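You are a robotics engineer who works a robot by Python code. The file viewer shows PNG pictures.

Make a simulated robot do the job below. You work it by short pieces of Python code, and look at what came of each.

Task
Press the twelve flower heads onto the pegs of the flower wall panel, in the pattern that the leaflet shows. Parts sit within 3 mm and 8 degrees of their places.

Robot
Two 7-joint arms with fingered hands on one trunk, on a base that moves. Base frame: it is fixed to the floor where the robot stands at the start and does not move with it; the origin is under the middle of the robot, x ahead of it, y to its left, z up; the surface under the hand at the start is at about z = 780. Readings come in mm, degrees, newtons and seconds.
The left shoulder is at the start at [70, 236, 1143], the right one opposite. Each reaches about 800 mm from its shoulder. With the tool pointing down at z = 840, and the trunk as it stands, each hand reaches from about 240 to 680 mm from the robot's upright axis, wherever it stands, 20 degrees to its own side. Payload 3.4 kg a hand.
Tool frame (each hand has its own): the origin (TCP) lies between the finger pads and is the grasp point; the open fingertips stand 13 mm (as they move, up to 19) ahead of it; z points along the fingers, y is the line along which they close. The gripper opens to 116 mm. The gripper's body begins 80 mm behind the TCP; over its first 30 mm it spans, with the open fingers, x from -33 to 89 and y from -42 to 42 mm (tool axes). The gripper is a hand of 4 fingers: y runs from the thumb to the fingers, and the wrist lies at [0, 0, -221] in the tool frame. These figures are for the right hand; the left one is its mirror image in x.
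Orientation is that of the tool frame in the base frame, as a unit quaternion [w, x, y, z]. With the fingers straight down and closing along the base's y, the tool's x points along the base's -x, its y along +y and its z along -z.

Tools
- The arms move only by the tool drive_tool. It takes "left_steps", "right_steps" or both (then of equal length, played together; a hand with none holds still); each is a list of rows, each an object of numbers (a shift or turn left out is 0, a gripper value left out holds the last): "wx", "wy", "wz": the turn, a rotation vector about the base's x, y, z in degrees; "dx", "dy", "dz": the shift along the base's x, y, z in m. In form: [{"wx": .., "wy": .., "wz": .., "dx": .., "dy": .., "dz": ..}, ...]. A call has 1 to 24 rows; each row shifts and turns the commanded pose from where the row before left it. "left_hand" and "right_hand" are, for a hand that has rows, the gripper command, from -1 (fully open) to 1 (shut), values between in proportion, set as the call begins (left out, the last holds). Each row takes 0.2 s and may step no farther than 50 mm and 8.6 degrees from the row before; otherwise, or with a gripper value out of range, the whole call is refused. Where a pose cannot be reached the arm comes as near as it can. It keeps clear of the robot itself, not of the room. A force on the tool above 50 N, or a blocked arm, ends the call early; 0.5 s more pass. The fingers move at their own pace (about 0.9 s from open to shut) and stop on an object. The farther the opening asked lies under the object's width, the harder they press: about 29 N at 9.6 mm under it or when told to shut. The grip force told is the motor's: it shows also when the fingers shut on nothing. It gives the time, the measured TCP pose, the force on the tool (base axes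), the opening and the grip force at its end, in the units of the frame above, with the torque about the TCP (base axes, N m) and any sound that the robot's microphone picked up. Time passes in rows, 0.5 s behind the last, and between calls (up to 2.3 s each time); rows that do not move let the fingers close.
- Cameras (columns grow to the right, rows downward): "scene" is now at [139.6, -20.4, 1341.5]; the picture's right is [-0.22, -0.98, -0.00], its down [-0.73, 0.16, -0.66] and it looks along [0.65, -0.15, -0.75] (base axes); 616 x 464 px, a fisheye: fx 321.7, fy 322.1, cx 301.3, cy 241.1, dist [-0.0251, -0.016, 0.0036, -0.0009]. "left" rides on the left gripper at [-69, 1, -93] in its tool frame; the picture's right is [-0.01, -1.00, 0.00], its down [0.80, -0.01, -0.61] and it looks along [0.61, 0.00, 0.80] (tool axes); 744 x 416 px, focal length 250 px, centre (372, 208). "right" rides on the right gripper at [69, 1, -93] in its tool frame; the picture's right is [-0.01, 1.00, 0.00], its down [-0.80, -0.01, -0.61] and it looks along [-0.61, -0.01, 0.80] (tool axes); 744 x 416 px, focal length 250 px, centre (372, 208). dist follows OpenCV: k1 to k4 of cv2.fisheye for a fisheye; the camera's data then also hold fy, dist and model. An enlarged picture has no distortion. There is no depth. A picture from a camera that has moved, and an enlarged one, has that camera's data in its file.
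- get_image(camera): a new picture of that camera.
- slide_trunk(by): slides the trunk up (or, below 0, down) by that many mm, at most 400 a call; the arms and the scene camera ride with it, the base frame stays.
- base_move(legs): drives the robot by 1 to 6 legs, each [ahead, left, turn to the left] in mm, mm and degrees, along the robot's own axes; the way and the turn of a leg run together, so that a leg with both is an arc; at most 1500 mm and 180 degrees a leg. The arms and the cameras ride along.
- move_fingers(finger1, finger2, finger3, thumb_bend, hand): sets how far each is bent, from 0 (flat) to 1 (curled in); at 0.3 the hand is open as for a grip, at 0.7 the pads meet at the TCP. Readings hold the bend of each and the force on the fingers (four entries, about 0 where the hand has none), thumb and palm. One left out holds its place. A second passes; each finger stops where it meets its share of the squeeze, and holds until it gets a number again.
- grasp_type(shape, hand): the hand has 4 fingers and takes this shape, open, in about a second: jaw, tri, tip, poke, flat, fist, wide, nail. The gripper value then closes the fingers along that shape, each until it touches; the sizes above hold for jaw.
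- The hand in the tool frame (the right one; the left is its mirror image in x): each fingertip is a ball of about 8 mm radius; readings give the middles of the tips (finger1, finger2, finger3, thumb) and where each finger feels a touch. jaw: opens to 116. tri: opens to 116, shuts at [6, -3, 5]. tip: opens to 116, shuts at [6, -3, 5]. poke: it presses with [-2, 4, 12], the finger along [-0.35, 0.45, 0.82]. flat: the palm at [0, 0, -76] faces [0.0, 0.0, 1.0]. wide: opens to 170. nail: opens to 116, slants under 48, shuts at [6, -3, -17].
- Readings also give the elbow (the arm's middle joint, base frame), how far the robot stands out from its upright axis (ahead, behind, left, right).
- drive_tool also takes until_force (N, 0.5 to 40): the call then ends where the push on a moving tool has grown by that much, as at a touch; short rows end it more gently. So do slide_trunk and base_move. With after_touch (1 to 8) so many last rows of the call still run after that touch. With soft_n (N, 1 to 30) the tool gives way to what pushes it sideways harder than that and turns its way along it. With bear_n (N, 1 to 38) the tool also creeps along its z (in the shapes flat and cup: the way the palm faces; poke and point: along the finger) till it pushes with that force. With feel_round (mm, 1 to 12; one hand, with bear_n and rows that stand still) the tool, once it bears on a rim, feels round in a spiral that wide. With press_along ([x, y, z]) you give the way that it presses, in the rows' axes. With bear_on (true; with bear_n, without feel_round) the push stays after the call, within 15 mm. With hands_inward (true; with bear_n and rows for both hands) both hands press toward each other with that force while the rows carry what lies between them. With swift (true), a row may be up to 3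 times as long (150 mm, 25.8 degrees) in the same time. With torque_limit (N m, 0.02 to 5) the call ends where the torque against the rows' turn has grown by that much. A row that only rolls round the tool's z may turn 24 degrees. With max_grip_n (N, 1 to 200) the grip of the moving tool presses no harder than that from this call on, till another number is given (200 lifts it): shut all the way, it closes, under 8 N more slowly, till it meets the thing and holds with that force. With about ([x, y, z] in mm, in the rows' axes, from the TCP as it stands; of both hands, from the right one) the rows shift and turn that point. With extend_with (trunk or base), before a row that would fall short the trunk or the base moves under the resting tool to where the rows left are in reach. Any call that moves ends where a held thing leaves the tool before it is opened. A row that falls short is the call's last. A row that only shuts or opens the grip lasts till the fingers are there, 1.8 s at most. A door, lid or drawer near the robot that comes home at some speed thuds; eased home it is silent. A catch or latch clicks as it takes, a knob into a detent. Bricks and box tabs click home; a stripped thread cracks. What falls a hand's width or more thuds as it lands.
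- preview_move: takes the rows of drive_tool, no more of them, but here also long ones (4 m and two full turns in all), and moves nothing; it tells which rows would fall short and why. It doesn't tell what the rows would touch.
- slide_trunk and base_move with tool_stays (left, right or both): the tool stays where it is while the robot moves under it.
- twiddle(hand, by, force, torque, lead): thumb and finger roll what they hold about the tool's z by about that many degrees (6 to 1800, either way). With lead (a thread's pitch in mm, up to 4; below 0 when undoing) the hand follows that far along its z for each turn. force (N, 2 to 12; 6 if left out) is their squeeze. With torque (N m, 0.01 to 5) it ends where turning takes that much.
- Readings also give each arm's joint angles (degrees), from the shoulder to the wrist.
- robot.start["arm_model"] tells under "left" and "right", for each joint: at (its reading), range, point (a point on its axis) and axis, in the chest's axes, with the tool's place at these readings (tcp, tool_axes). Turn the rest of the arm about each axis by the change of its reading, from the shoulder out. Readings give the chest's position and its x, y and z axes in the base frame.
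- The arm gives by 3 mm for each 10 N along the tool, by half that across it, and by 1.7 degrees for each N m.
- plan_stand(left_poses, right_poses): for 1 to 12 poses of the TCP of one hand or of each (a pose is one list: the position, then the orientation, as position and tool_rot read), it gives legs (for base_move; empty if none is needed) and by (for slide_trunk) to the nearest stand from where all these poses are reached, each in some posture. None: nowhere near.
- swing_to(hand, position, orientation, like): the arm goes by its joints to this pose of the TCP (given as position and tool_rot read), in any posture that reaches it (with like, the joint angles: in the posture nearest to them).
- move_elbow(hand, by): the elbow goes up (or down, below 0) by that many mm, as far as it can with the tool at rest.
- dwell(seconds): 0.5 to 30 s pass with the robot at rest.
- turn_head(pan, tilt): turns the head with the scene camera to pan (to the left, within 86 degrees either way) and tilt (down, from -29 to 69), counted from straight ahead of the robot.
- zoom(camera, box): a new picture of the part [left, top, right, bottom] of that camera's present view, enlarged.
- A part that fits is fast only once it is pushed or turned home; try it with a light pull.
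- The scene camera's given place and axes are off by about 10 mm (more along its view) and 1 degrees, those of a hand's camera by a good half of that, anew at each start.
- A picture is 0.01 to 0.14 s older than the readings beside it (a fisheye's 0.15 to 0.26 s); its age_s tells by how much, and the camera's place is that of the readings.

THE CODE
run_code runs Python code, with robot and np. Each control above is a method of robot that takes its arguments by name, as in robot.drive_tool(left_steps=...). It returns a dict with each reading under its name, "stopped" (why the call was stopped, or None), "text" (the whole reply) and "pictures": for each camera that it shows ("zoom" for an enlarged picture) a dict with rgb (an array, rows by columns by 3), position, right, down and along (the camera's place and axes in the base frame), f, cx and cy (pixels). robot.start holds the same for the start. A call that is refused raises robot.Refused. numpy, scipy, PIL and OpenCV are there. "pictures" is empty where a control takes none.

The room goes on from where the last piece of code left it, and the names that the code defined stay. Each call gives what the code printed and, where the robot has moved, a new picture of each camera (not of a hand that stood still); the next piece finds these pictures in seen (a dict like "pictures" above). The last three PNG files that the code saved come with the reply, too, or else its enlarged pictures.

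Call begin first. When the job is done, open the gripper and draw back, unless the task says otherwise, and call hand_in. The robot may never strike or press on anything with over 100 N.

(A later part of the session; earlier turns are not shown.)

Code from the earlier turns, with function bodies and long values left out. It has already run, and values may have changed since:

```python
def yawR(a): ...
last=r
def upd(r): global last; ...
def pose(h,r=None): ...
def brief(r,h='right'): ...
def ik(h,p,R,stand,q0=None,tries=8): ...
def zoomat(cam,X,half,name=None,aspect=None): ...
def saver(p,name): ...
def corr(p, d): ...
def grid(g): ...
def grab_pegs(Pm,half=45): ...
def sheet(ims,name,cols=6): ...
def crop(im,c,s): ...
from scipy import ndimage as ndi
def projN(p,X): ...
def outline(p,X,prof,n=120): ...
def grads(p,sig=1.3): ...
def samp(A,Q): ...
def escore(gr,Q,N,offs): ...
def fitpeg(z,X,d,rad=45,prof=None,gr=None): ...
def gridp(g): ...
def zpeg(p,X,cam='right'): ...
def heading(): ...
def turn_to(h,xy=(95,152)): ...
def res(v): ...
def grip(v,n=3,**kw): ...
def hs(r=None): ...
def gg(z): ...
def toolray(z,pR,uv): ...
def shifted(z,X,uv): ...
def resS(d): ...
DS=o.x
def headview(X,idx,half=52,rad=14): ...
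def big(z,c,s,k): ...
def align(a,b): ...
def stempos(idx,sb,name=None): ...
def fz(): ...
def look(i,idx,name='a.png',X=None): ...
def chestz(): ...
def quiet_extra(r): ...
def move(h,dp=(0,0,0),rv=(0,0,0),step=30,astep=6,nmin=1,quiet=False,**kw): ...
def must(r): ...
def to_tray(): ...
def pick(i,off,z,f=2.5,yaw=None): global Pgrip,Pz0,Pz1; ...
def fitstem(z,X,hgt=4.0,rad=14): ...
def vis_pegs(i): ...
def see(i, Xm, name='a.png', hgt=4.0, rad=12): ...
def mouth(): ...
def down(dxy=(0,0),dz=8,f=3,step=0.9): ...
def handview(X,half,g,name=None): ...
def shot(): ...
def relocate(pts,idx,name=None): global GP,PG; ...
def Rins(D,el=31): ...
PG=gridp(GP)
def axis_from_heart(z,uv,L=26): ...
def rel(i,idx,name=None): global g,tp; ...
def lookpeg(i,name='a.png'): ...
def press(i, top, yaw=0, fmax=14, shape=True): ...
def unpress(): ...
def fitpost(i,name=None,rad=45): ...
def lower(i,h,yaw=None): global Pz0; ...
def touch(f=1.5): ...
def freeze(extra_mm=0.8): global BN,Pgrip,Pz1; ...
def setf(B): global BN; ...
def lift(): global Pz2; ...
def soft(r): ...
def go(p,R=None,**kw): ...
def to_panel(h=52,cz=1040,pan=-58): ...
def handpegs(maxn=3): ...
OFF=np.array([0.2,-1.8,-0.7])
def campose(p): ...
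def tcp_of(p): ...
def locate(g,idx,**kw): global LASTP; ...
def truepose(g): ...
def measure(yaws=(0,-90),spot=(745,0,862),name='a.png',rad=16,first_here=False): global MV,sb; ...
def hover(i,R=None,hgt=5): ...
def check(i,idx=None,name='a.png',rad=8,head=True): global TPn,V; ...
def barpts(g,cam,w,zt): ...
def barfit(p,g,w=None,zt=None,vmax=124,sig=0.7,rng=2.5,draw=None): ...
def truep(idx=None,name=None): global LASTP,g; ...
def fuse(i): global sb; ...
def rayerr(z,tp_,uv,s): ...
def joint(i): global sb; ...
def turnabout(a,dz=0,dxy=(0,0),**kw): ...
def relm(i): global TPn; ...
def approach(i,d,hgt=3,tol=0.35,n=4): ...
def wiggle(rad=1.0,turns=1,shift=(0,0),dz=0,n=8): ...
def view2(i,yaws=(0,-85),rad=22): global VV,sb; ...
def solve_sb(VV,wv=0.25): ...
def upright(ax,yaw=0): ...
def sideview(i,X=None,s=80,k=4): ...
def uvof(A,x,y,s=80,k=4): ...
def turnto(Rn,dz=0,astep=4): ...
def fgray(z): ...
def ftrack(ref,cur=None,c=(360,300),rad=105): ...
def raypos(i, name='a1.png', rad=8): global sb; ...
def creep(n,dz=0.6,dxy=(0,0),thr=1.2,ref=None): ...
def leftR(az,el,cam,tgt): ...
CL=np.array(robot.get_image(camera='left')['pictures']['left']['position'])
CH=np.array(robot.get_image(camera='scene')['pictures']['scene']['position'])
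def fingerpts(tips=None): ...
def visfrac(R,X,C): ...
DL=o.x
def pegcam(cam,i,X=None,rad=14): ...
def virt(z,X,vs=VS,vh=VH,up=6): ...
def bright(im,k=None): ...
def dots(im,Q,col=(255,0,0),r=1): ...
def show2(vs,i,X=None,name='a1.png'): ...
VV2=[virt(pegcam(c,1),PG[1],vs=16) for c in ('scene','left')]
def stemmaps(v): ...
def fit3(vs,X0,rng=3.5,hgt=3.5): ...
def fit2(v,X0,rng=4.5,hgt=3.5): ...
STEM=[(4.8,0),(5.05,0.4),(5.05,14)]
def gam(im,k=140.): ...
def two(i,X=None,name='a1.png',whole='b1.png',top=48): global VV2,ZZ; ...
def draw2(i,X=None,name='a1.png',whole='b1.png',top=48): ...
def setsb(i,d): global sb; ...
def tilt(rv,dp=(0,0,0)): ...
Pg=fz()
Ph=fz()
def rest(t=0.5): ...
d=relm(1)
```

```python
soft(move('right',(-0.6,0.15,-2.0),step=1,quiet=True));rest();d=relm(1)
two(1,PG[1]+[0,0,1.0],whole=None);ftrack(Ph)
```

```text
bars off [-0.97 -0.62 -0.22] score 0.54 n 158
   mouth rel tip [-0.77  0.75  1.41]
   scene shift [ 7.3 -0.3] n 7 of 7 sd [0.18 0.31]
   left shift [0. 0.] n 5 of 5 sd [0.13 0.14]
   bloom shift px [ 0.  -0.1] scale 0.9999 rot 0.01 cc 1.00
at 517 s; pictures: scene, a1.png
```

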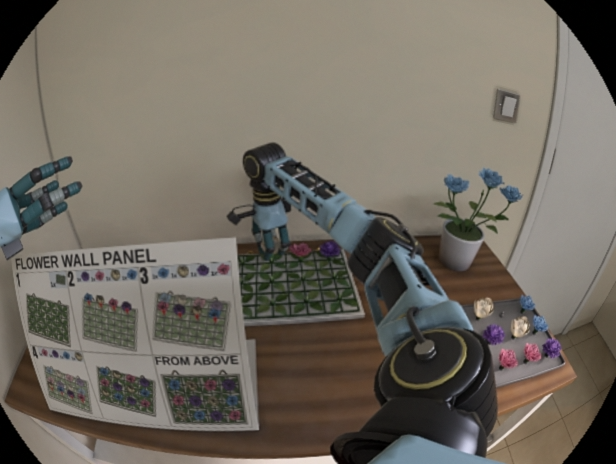

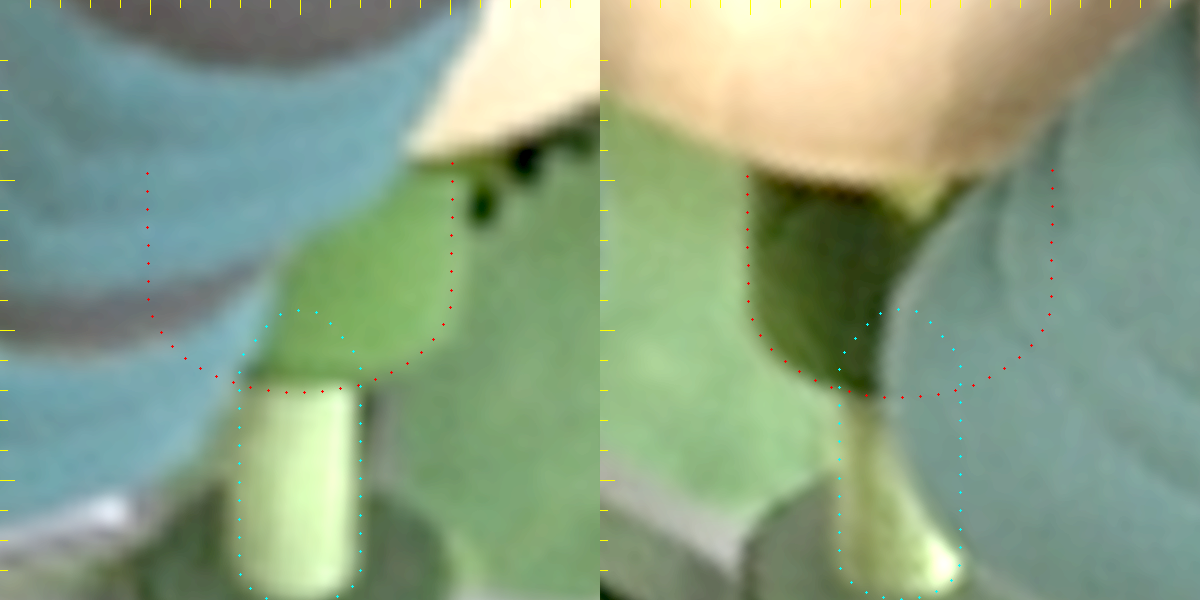

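```python
k=creep(9,dz=0.6,ref=Ph,thr=2.5);print(k)
rest();d=relm(1);two(1,PG[1]+[0,0,d[2]],whole=None);ftrack(Ph)
```

```text
0 z [841.1 182.4 831.5] F [0.3, -0.1, -0.6]   bloom shift px [ 0.  -0.1] scale 0.9998 rot 0.01 cc 1.00
1 z [841.8 182.  831.7] F [1.0, 0.1, 0.6]   bloom shift px [ 0.  -0.1] scale 0.9998 rot 0.02 cc 1.00
2 z [841.9 181.9 831.7] F [0.0, -0.1, -0.3]   bloom shift px [ 0.  -0.2] scale 0.9998 rot 0.02 cc 1.00
3 z [842.  182.8 829.8] F [0.3, 0.3, 0.3]   bloom shift px [249.5 -27. ] scale 1.0114 rot 1.43 cc 0.11
3
bars off [-0.31 -0.63  0.79] score 0.52 n 154
   mouth rel tip [-1.11  0.42 -0.8 ]
   scene shift [ 7.5 -0.4] n 7 of 7 sd [0.16 0.24]
   left shift [ 0.1 -0. ] n 4 of 4 sd [0.09 0.18]
   bloom shift px [249.4 -26.6] scale 1.0126 rot 1.24 cc 0.11
at 520 s; pictures: scene, a1.png
```

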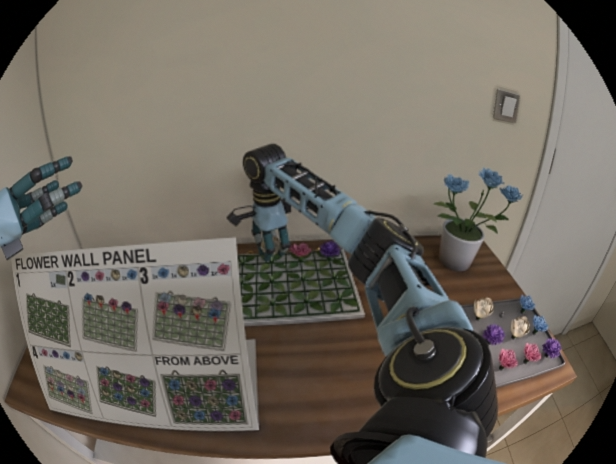

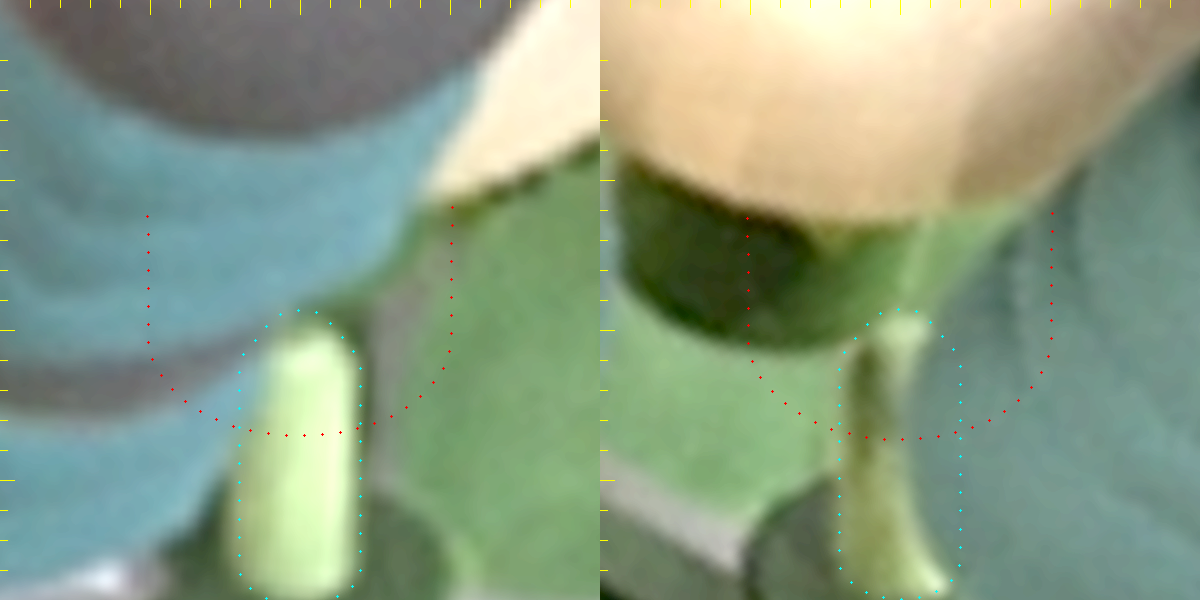

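```python
Pi=fz()
soft(move('right',(0,0,6),step=1.5,quiet=True));soft(move('right',(0,0,10),step=3,quiet=True));rest();ftrack(Pi);d=relm(1)
two(1,PG[1]+d,name='c1.png');sheet([gg(Ph),gg(fz())],'a1.png',2);hs()
```

```text
bloom shift px [ 0.2 -0.4] scale 0.9991 rot -0.09 cc 0.97
bars off [-1.   -0.66 -0.09] score 0.53 n 188
   mouth rel tip [-0.47  0.86 15.38]
   scene shift [ 7.3 -0.5] n 7 of 7 sd [0.18 0.17]
   left shift [-0.  0.] n 6 of 6 sd [0.15 0.19]
w 11.1 g 0.2 ff [0.1, 0.0, 0.1, 0.1, 0.0, 0.0] tips [[18.9, 12.1, 4.8], [-18.6, 14.7, 4.6], [-19.0, -12.1, 3.1], [18.8, -13.6, 5.0]] touch None
at 522 s; pictures: scene, right, c1.png, b1.png, a1.png
```

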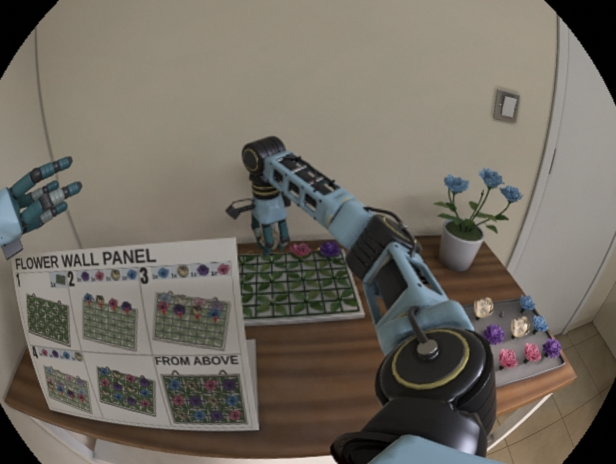

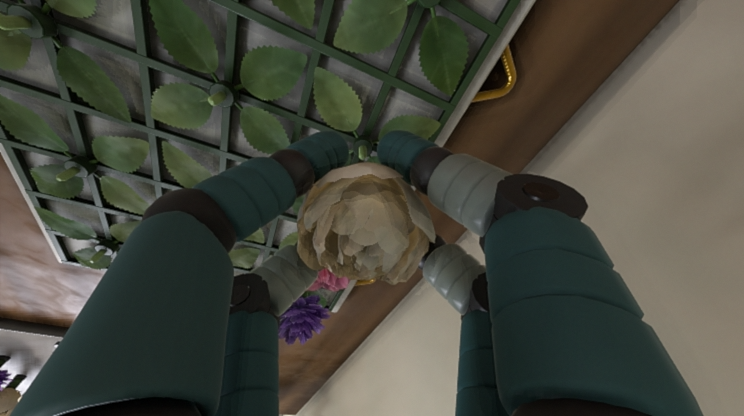

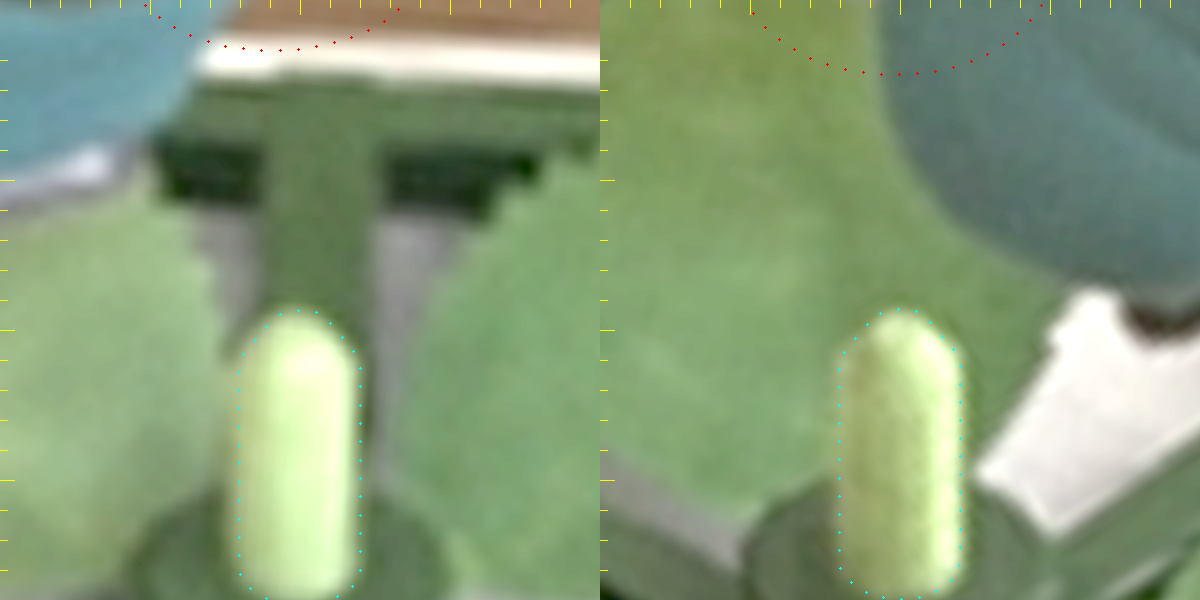

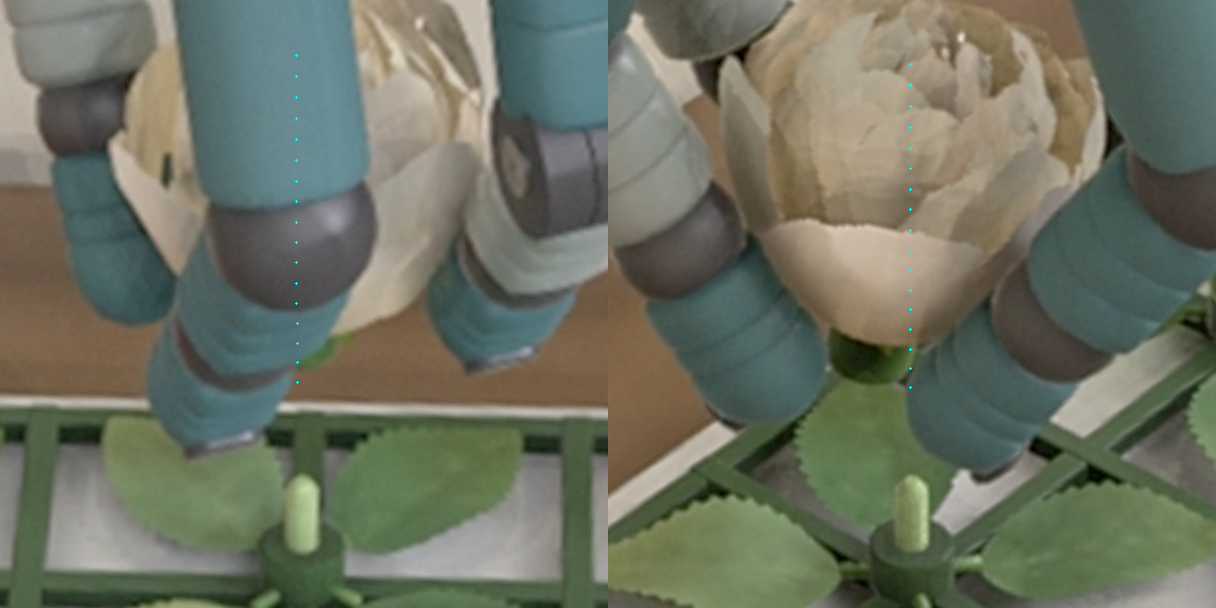

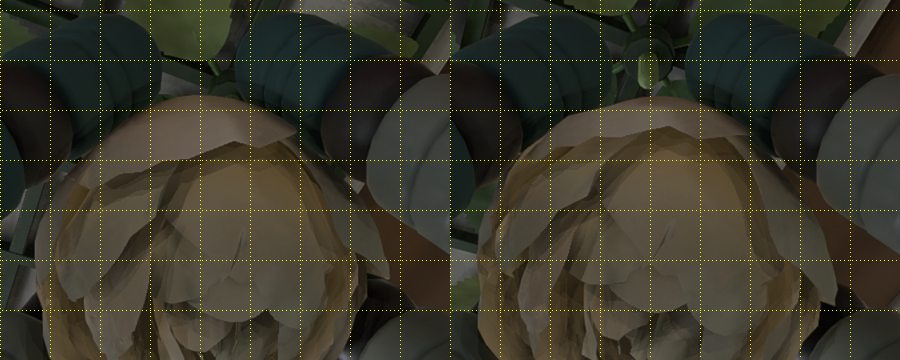

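```python
sb=np.array([2.0,4.0,15.5]);Pj=fz()
p,R=pose('right')
go([p[0]-10,p[1],885],step=8);go([765,-45,880],yawR(-68),step=20,astep=2);go([765,-45,812],step=10);rest();ftrack(Pj)
def spot(X,name='a1.png',vs=8,vh=38,up=22,line=True):
    global ZZ
    ZZ=[]
    for cam in('scene','left'):
        z=corr(zoomat(cam,np.array(X)+[0,0,15],51 if cam=='scene' else 62),DS if cam=='scene' else DL)
        if cam=='scene':z['cx']+=7.4;z['cy']-=0.5
        ZZ.append(z)
    ims=[]
    for z in ZZ:
        v=virt(z,np.array(X,float),vs=vs,vh=vh,up=up);im=gam(v['rgb'],170.)
        if line:dots(im,projN(v,np.array(X)+np.arange(0,49,3)[:,None]*[0,0,1.]),(0,255,255),1)
        ims.append(im)
    sheet(ims,name,2)
p,R=pose('right');spot(p+R.apply(sb)-OFF);brief(last)
```

```text
bloom shift px [  5.4 -14.6] scale 0.9887 rot -3.37 cc 0.74
right pos [766.3 -45.2 811.1] rot [  0.24  -0.24 -67.98] F [1.1, 0.3, 1.2] w 11.1 g 0.0 stop None
at 529 s; pictures: scene, right, a1.png
```

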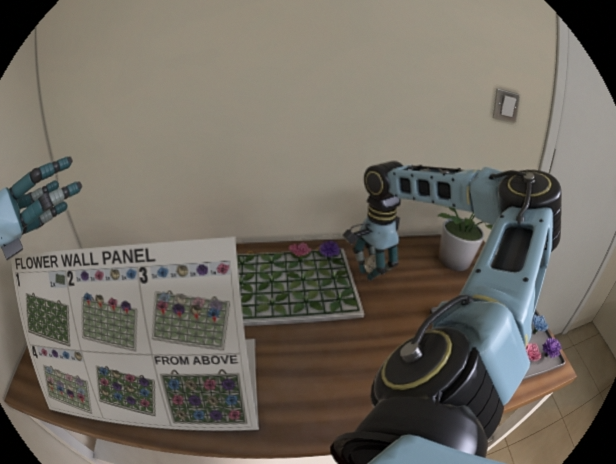

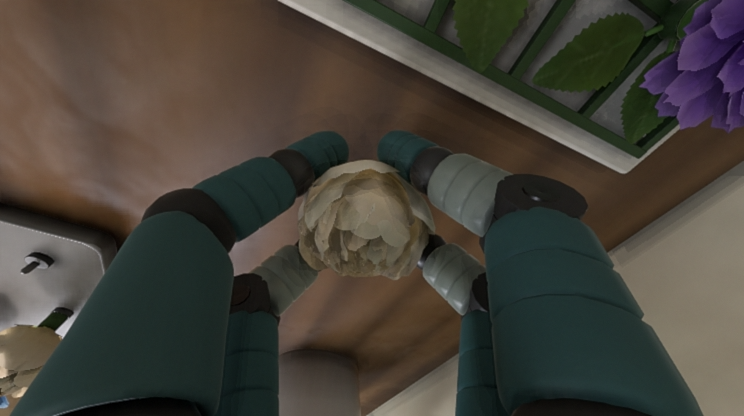

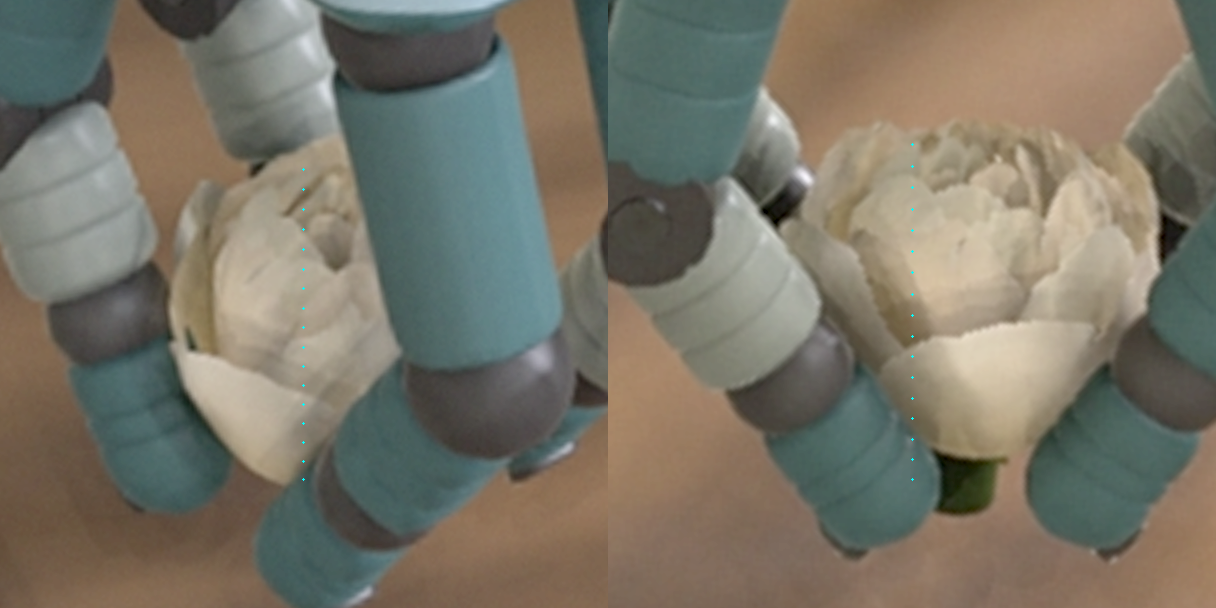

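```python
sb=np.array([3.0,2.0,17.]);Pk=fz()
soft(move('right',(0,0,-7),step=2,quiet=True));ftrack(Pk)
k=creep(9,dz=1.0,ref=Pk,thr=2.0);print(k);rest();hs()
p,R=pose('right');spot(p+R.apply(sb)-OFF+[0,-5,0]);brief(last)
```

```text
bloom shift px [-0.1 -0.1] scale 0.9992 rot -0.02 cc 0.99
0 z [767.  -45.7 804.8] F [0.1, -0.6, -0.4]   bloom shift px [-0.1 -0.1] scale 0.9993 rot -0.01 cc 0.99
1 z [768.3 -46.6 801.9] F [0.2, -0.6, -0.5]   bloom shift px [-0.1 -0. ] scale 0.9992 rot -0.01 cc 0.99
2 z [768.8 -45.3 801.5] F [-0.1, 0.8, -0.5]   bloom shift px [-0.1 -0. ] scale 0.9992 rot -0.01 cc 0.99
3 z [767.  -47.4 799.9] F [-0.5, -0.3, 0.3]   bloom shift px [-0.1 -0. ] scale 0.9992 rot -0.01 cc 0.98
4 z [767.  -46.9 799. ] F [-0.2, -0.1, -0.2]   bloom shift px [-0.1 -0. ] scale 0.9992 rot -0.00 cc 0.98
5 z [768.4 -45.4 798. ] F [-0.2, 0.0, -0.2]   bloom shift px [4.5 4.4] scale 1.0051 rot -0.59 cc 0.94
5
w 11.1 g 0.0 ff [0.0, 0.0, 0.1, 0.0, 0.0, 0.0] tips [[18.9, 12.1, 4.8], [-18.6, 14.7, 4.6], [-19.0, -12.1, 3.1], [18.8, -13.6, 5.0]] touch None
right pos [768.4 -45.3 797.9] rot [  0.24  -0.24 -67.98] F [0.1, -0.3, 1.0] w 11.1 g 0.0 stop None
at 535 s; pictures: scene, right, a1.png
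```

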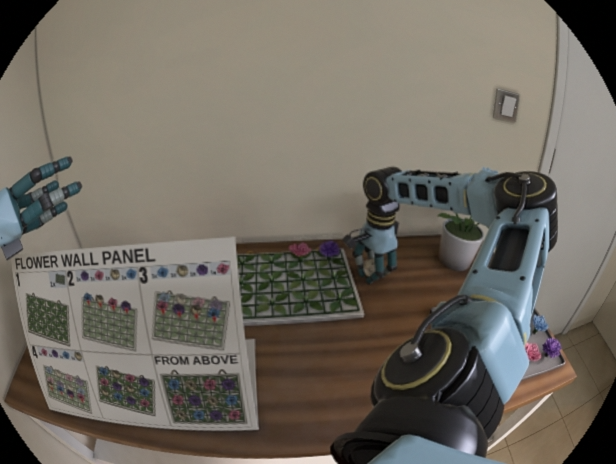

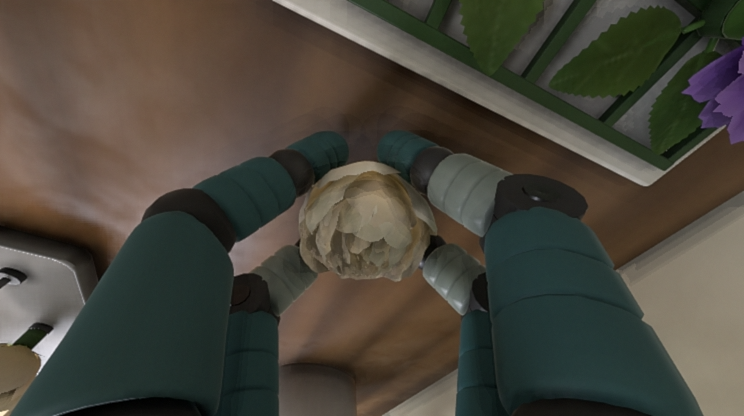

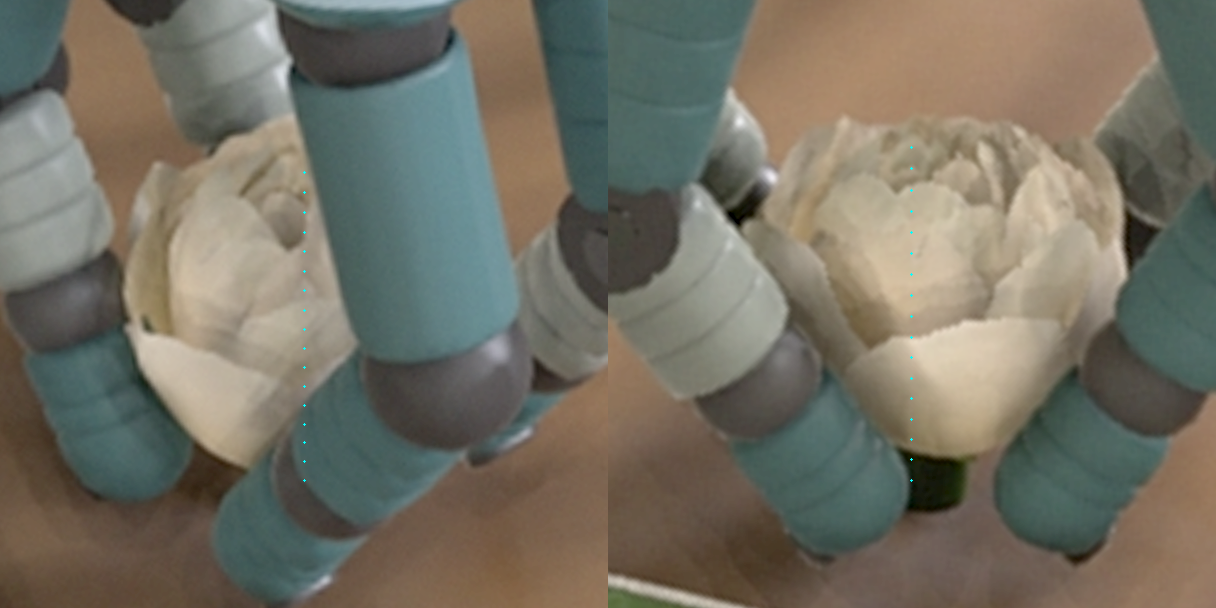

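```python
def sety(y):
    y=np.ones(4)*y;return setf(0.3+(66-y)/145)
ZT=798.5-17.5;p,R=pose('right');XS=p+R.apply(sb)-OFF+[0,-6,0];XS[2]=ZT
r=upd(robot.drive_tool(right_steps=[{}],max_grip_n=10))
F=[]
sety(16);F.append(fz());soft(move('right',(0,0,6),step=2,quiet=True))
sety(19.5);F.append(fz());soft(move('right',(0,0,7),step=2,quiet=True));F.append(fz())
rest();spot(XS);sheet([gg(z) for z in F],'b1.png',3);brief(last)
```

```text
w 18.6 g 0.1 ff [0.1, 0.1, 0.0, 0.1, 0.0, 0.0] tips [[18.5, 17.3, 5.0], [-18.6, 16.7, 4.9], [-19.8, -17.0, 4.3], [19.8, -17.0, 5.0]] touch None
w 24.6 g 0.1 ff [0.0, 0.0, 0.0, 0.0, 0.0, 0.0] tips [[18.9, 19.5, 4.9], [-19.0, 18.9, 4.8], [-18.5, -20.5, 5.5], [18.6, -19.7, 5.0]] touch None
right pos [767.2 -48.  810.2] rot [  0.24  -0.24 -67.98] F [0.4, 0.2, 0.1] w 24.4 g 0.0 stop None
at 540 s; pictures: scene, right, a1.png, b1.png
```

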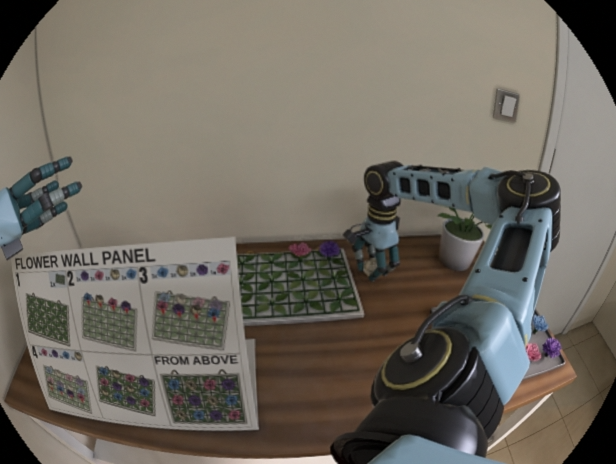

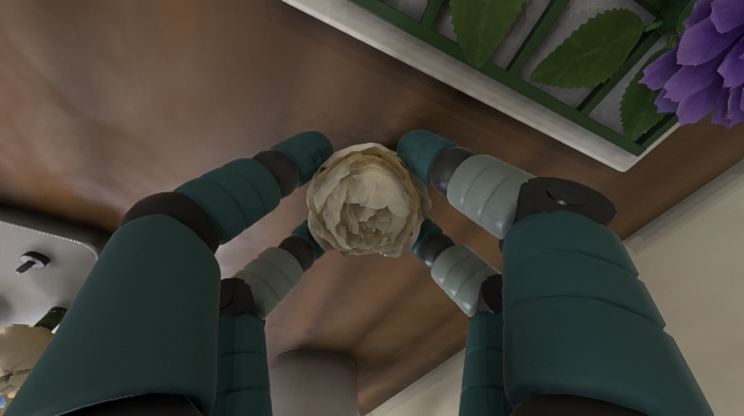

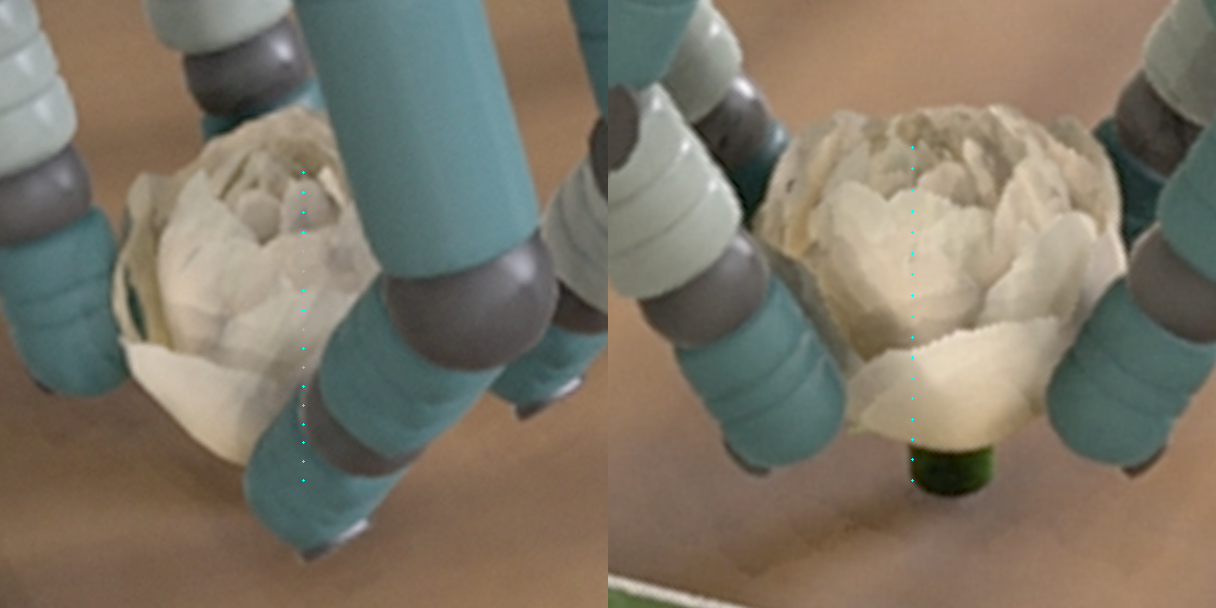

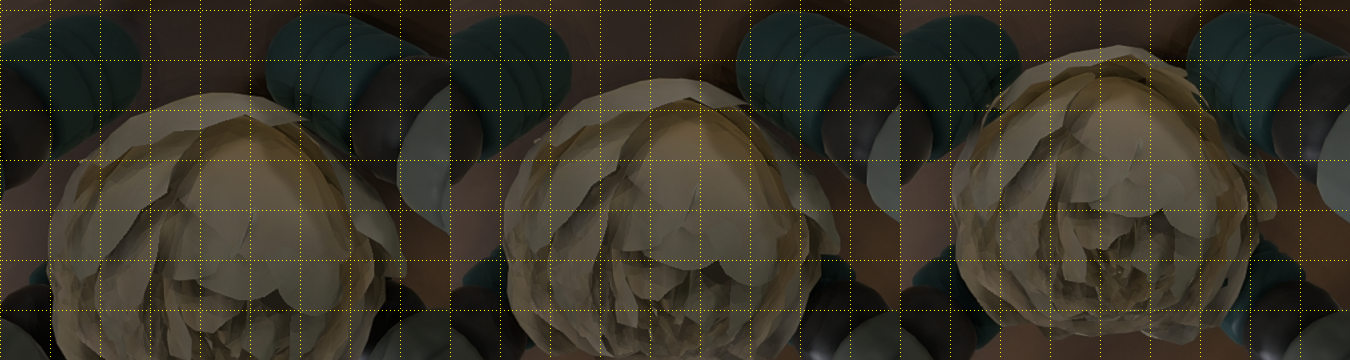

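```python
sety(23.5);soft(move('right',(0,0,4),step=2,quiet=True));sety(25.5)
p,R=pose('right');soft(move('right',(0,0,ZT+33+4.8-p[2]),step=2,quiet=True));F=[fz()]
r=upd(robot.drive_tool(right_steps=[{}]*2,right_hand=0.75,max_grip_n=8));hs();F.append(fz())
r=rest(1.0);hs();Pl=fz();F.append(Pl)
r=rest(1.5);hs();ftrack(Pl,c=(360,235),rad=85)
spot(XS);sheet([gg(z) for z in F],'b1.png',3);brief(last)
```

```text
w 32.8 g 0.0 ff [0.0, 0.0, 0.0, 0.0, 0.0, 0.0] tips [[19.6, 23.8, 5.0], [-19.5, 24.4, 5.5], [-19.4, -24.6, 5.0], [19.5, -24.4, 5.1]] touch None
w 38.6 g 0.0 ff [0.0, 0.0, 0.0, 0.0, 0.0, 0.0] tips [[18.7, 27.5, 5.1], [-19.1, 27.1, 5.2], [-18.9, -26.6, 5.2], [18.9, -27.0, 5.1]] touch None
w 26.2 g 5.8 ff [2.1, 3.7, 2.9, 0.1, 2.6, 0.0] tips [[19.2, 17.9, 4.0], [-19.0, 22.1, 4.9], [-19.0, -22.0, 5.1], [19.4, -21.4, 4.2]] touch [[14.9, 13.4, 3.7], [-16.4, 17.2, 3.7], [-14.9, -17.2, 3.5], [14.7, -16.8, 3.0]]
w 26.5 g 7.8 ff [5.1, 5.9, 5.7, 0.0, 4.9, 0.0] tips [[19.2, 17.9, 4.0], [-19.0, 22.1, 4.9], [-18.3, -20.7, 4.8], [19.0, -19.4, 4.2]] touch [[14.8, 12.9, 3.0], [-16.0, 17.0, 3.7], [-15.6, -16.2, 4.5], [14.7, -14.8, 3.1]]
w 26.5 g 7.6 ff [6.1, 7.3, 7.6, 0.0, 6.8, 0.0] tips [[19.4, 17.0, 4.5], [-19.0, 22.1, 4.9], [-18.3, -20.7, 4.8], [19.4, -19.4, 4.6]] touch [[15.0, 13.0, 3.5], [-16.3, 16.7, 3.3], [-15.6, -16.1, 2.2], [15.1, -16.0, 2.4]]
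   bloom shift px [-1.3  1.6] scale 1.0003 rot -0.39 cc 0.98
right pos [767.8 -46.7 819.6] rot [  0.24  -0.24 -67.98] F [0.5, -0.5, -0.4] w 26.5 g 7.6 stop None
at 547 s; pictures: scene, right, a1.png, b1.png
```

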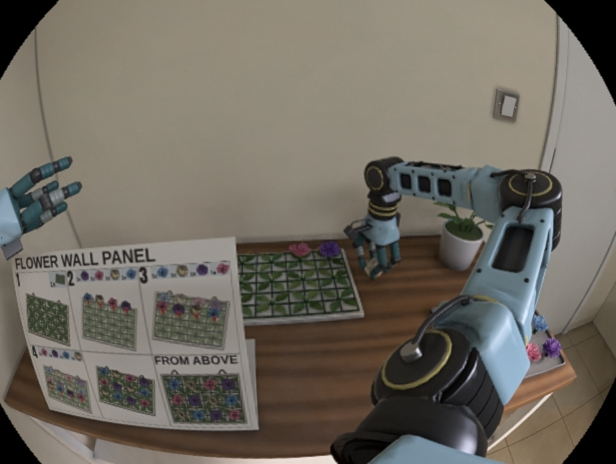

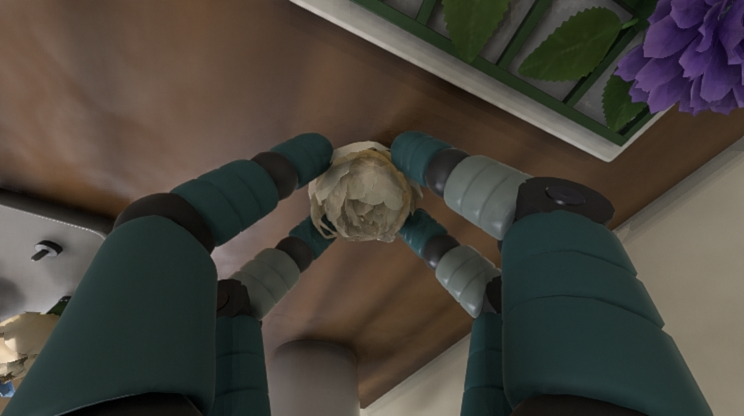

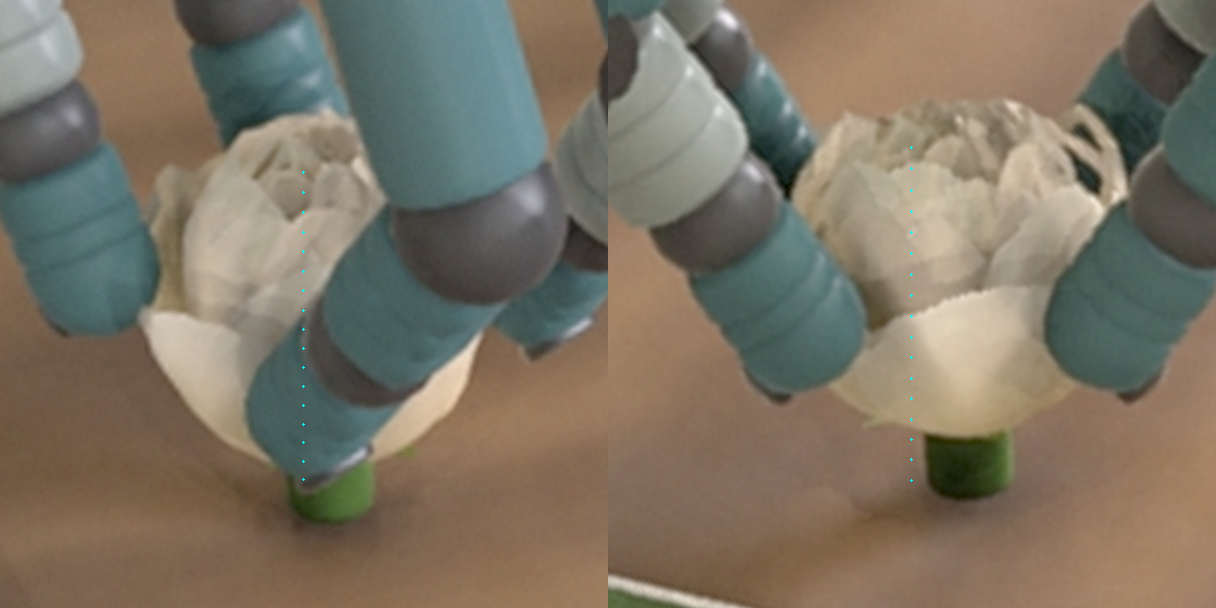

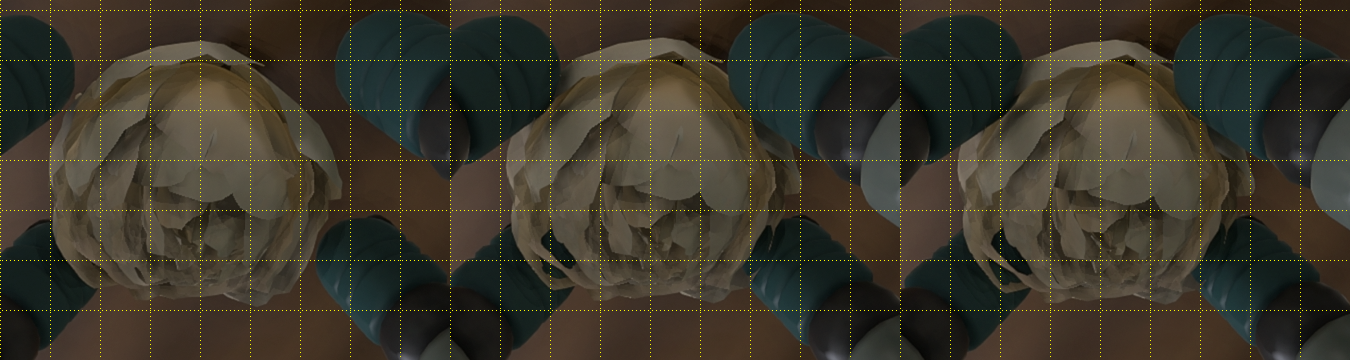

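```python
Pl=fz();FC=dict(c=(365,215),rad=85)
soft(move('right',(0,0,3),step=1,quiet=True));ftrack(Pl,**FC)
for k in range(3):
    rest(2.0);ftrack(Pl,**FC);hs()
```

```text
bloom shift px [-0.  0.] scale 1.0002 rot 0.01 cc 1.00
   bloom shift px [-0.  0.] scale 1.0003 rot 0.02 cc 1.00
w 26.5 g 7.9 ff [6.2, 7.5, 7.6, 0.0, 7.0, 0.0] tips [[19.4, 17.0, 4.5], [-19.0, 22.1, 4.9], [-18.3, -20.7, 4.8], [19.4, -19.4, 4.6]] touch [[15.8, 13.6, 3.2], [-16.1, 17.1, 3.2], [-15.7, -15.4, 3.3], [15.0, -16.4, 2.2]]
   bloom shift px [-1.6 -2. ] scale 0.9998 rot 0.44 cc 0.98
w 25.4 g 8.0 ff [5.9, 7.3, 7.9, 0.0, 5.6, 0.0] tips [[19.4, 17.0, 4.5], [-19.5, 20.8, 5.0], [-18.3, -20.7, 4.8], [19.4, -19.4, 4.6]] touch [[15.7, 11.9, 3.0], [-15.9, 16.6, 3.5], [-15.3, -15.6, 4.2], [14.5, -16.3, 3.4]]
   bloom shift px [-1.6 -2. ] scale 0.9998 rot 0.44 cc 0.98
w 25.4 g 8.0 ff [6.0, 7.2, 7.9, 0.0, 5.7, 0.1] tips [[19.4, 17.0, 4.5], [-19.5, 20.8, 5.0], [-18.3, -20.7, 4.8], [19.4, -19.4, 4.6]] touch [[15.0, 12.1, 2.5], [-15.7, 17.1, 3.5], [-15.6, -15.5, 4.1], [14.7, -16.0, 2.7]]
at 554 s; pictures: scene, 1192_zoom.png, 1194_zoom.png, 1196_zoom.png
```

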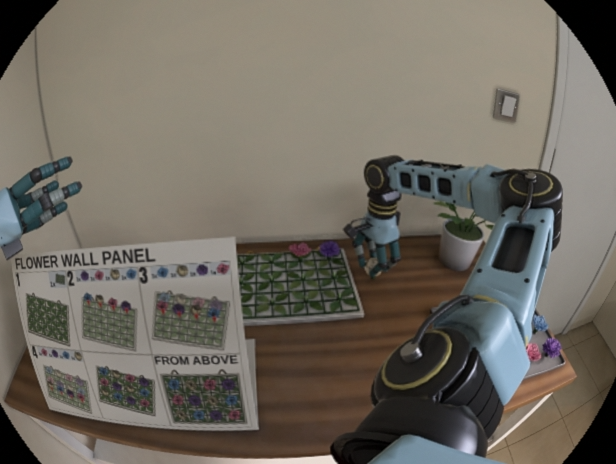

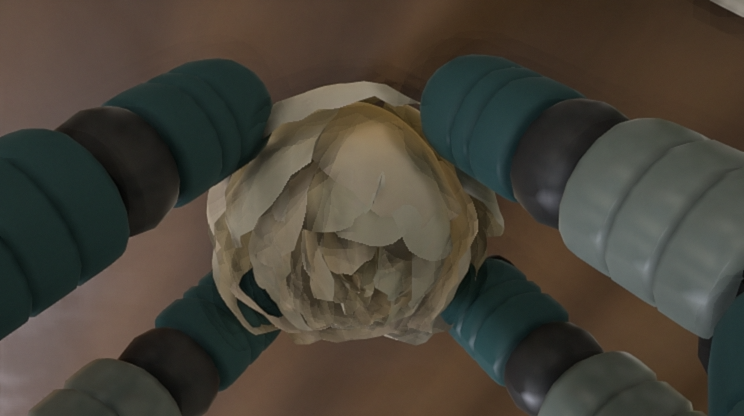

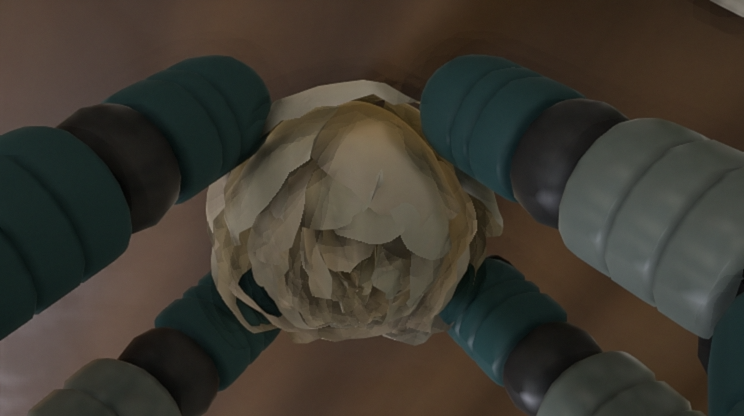

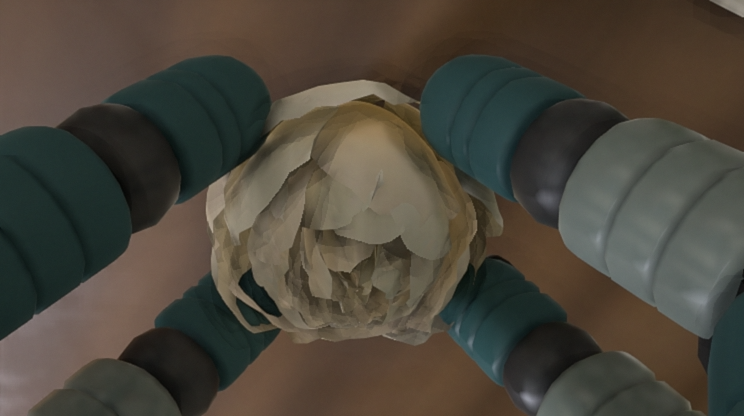

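```python
def fit3(vs,X0,rng=3.5,hgt=3.5,step=0.1):
    data=[]
    for v in vs:
        gx,gy,m=stemmaps(v);Q,N=outline(v,X0,STEM,n=200);k=Q[:,1]>projN(v,X0+[0,0,hgt])[1];Q=Q[k];N=N[k]
        A=ndi.gaussian_filter(np.asarray(v['rgb']).astype(np.float32),(2,2,0));green=np.clip(((A[...,1]+2)/(np.maximum(A[...,0],A[...,2])+2)-1.05)/0.2,0,1)
        sc_=v['f']/np.linalg.norm(np.array(v['position'])-X0);a=np.arange(-rng*1.75,rng*1.75+.01,0.125)*sc_
        offs=np.stack(np.meshgrid(a,a),-1).reshape(-1,2);QQ=Q[None]+offs[:,None]-0.5
        d=samp(gx,QQ)*N[None,:,0,None]+samp(gy,QQ)*N[None,:,1,None];s=np.tanh(np.linalg.norm(d,axis=-1)/0.45)
        QI=QQ-N[None]*0.9*sc_;s=s*ndi.map_coordinates(green,[QI[...,1],QI[...,0]],order=0)
        mm=ndi.map_coordinates(m.astype(np.float32),[QQ[...,1],QQ[...,0]],order=0)>0.5;s[mm]=0.3
        data.append((v,a,s.mean(1).reshape(len(a),len(a)),projN(v,X0)))
    def sc(X):
        out=[]
        for v,a,S,u0 in data:
            o=(projN(v,X)-u0-a[0])/(a[1]-a[0]);out.append(ndi.map_coordinates(S,[o[:,1],o[:,0]],order=1))
        return np.array(out)
    a=np.arange(-rng,rng+.01,0.2);G=X0+np.stack(np.meshgrid(a,a,a),-1).reshape(-1,3);X1=G[sc(G).sum(0).argmax()]
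    a=np.arange(-.3,.31,0.05);G=X1+np.stack(np.meshgrid(a,a,a),-1).reshape(-1,3);s=sc(G);k=s.sum(0).argmax()
    print('   fit scores',s[:,k].round(2),'best alone',[round(float(d[2].max()),2) for d in data]);return G[k],s[:,k]
def look(i,rng=3.0,name='a1.png',whole=None,top=48,hgt=3.5,wait=0.5):
    global ZZ,VV2,XM,SC
    if wait: rest(wait)
    d=relm(i);ZZ=[pegcam(c,i) for c in ('scene','left')];VV2=[virt(z,PG[i]+[0,0,max(0,d[2]-3)],vs=16) for z in ZZ]
    XM,SC=fit3(VV2,PG[i]+d,rng=rng,hgt=hgt);print('MOUTH',(XM-PG[i]).round(2));draw2(i,XM,name,whole,top);return XM-PG[i]
sb=np.array([-0.5,-1.0,38.6]);i=1
go([767,-47,895],step=15);go(PG[1]+OFF+[0,0,45]-yawR(-68).apply(sb),step=25)
go(PG[1]+OFF+[0,0,12]-yawR(-68).apply(sb),step=10);rest();d=relm(1)
soft(move('right',(-d[0],-d[1],5.5-d[2]),step=3,until_force=3,quiet=True))
d=look(1,rng=5,whole='b1.png');ftrack(Pl,**FC);hs()
```

```text
bars off [ 0.18 -0.96 -0.97] score 0.60 n 244
   mouth rel tip [-2.42 -1.69 11.38]
bars off [-0.14 -1.46 -0.22] score 0.51 n 231
   mouth rel tip [0.81 0.53 5.62]
   scene shift [ 6.9 -1.1] n 7 of 7 sd [0.41 0.16]
   left shift [1.2 2.3] n 5 of 5 sd [0.08 0.22]
   fit scores [0.92 0.89] best alone [0.92, 0.89]
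MOUTH [-0.79  0.28  7.57]
   bloom shift px [-0.3  3.2] scale 1.0153 rot 0.63 cc 0.88
w 24.8 g 7.5 ff [6.2, 7.5, 8.6, 0.1, 7.2, 0.0] tips [[19.4, 17.0, 4.5], [-19.2, 21.4, 4.1], [-19.3, -20.4, 4.1], [18.6, -18.9, 3.7]] touch [[15.1, 11.8, 1.5], [-16.6, 17.1, 2.6], [-15.9, -15.8, 2.6], [14.8, -14.7, 3.4]]
at 562 s; pictures: scene, right, a1.png, b1.png
```

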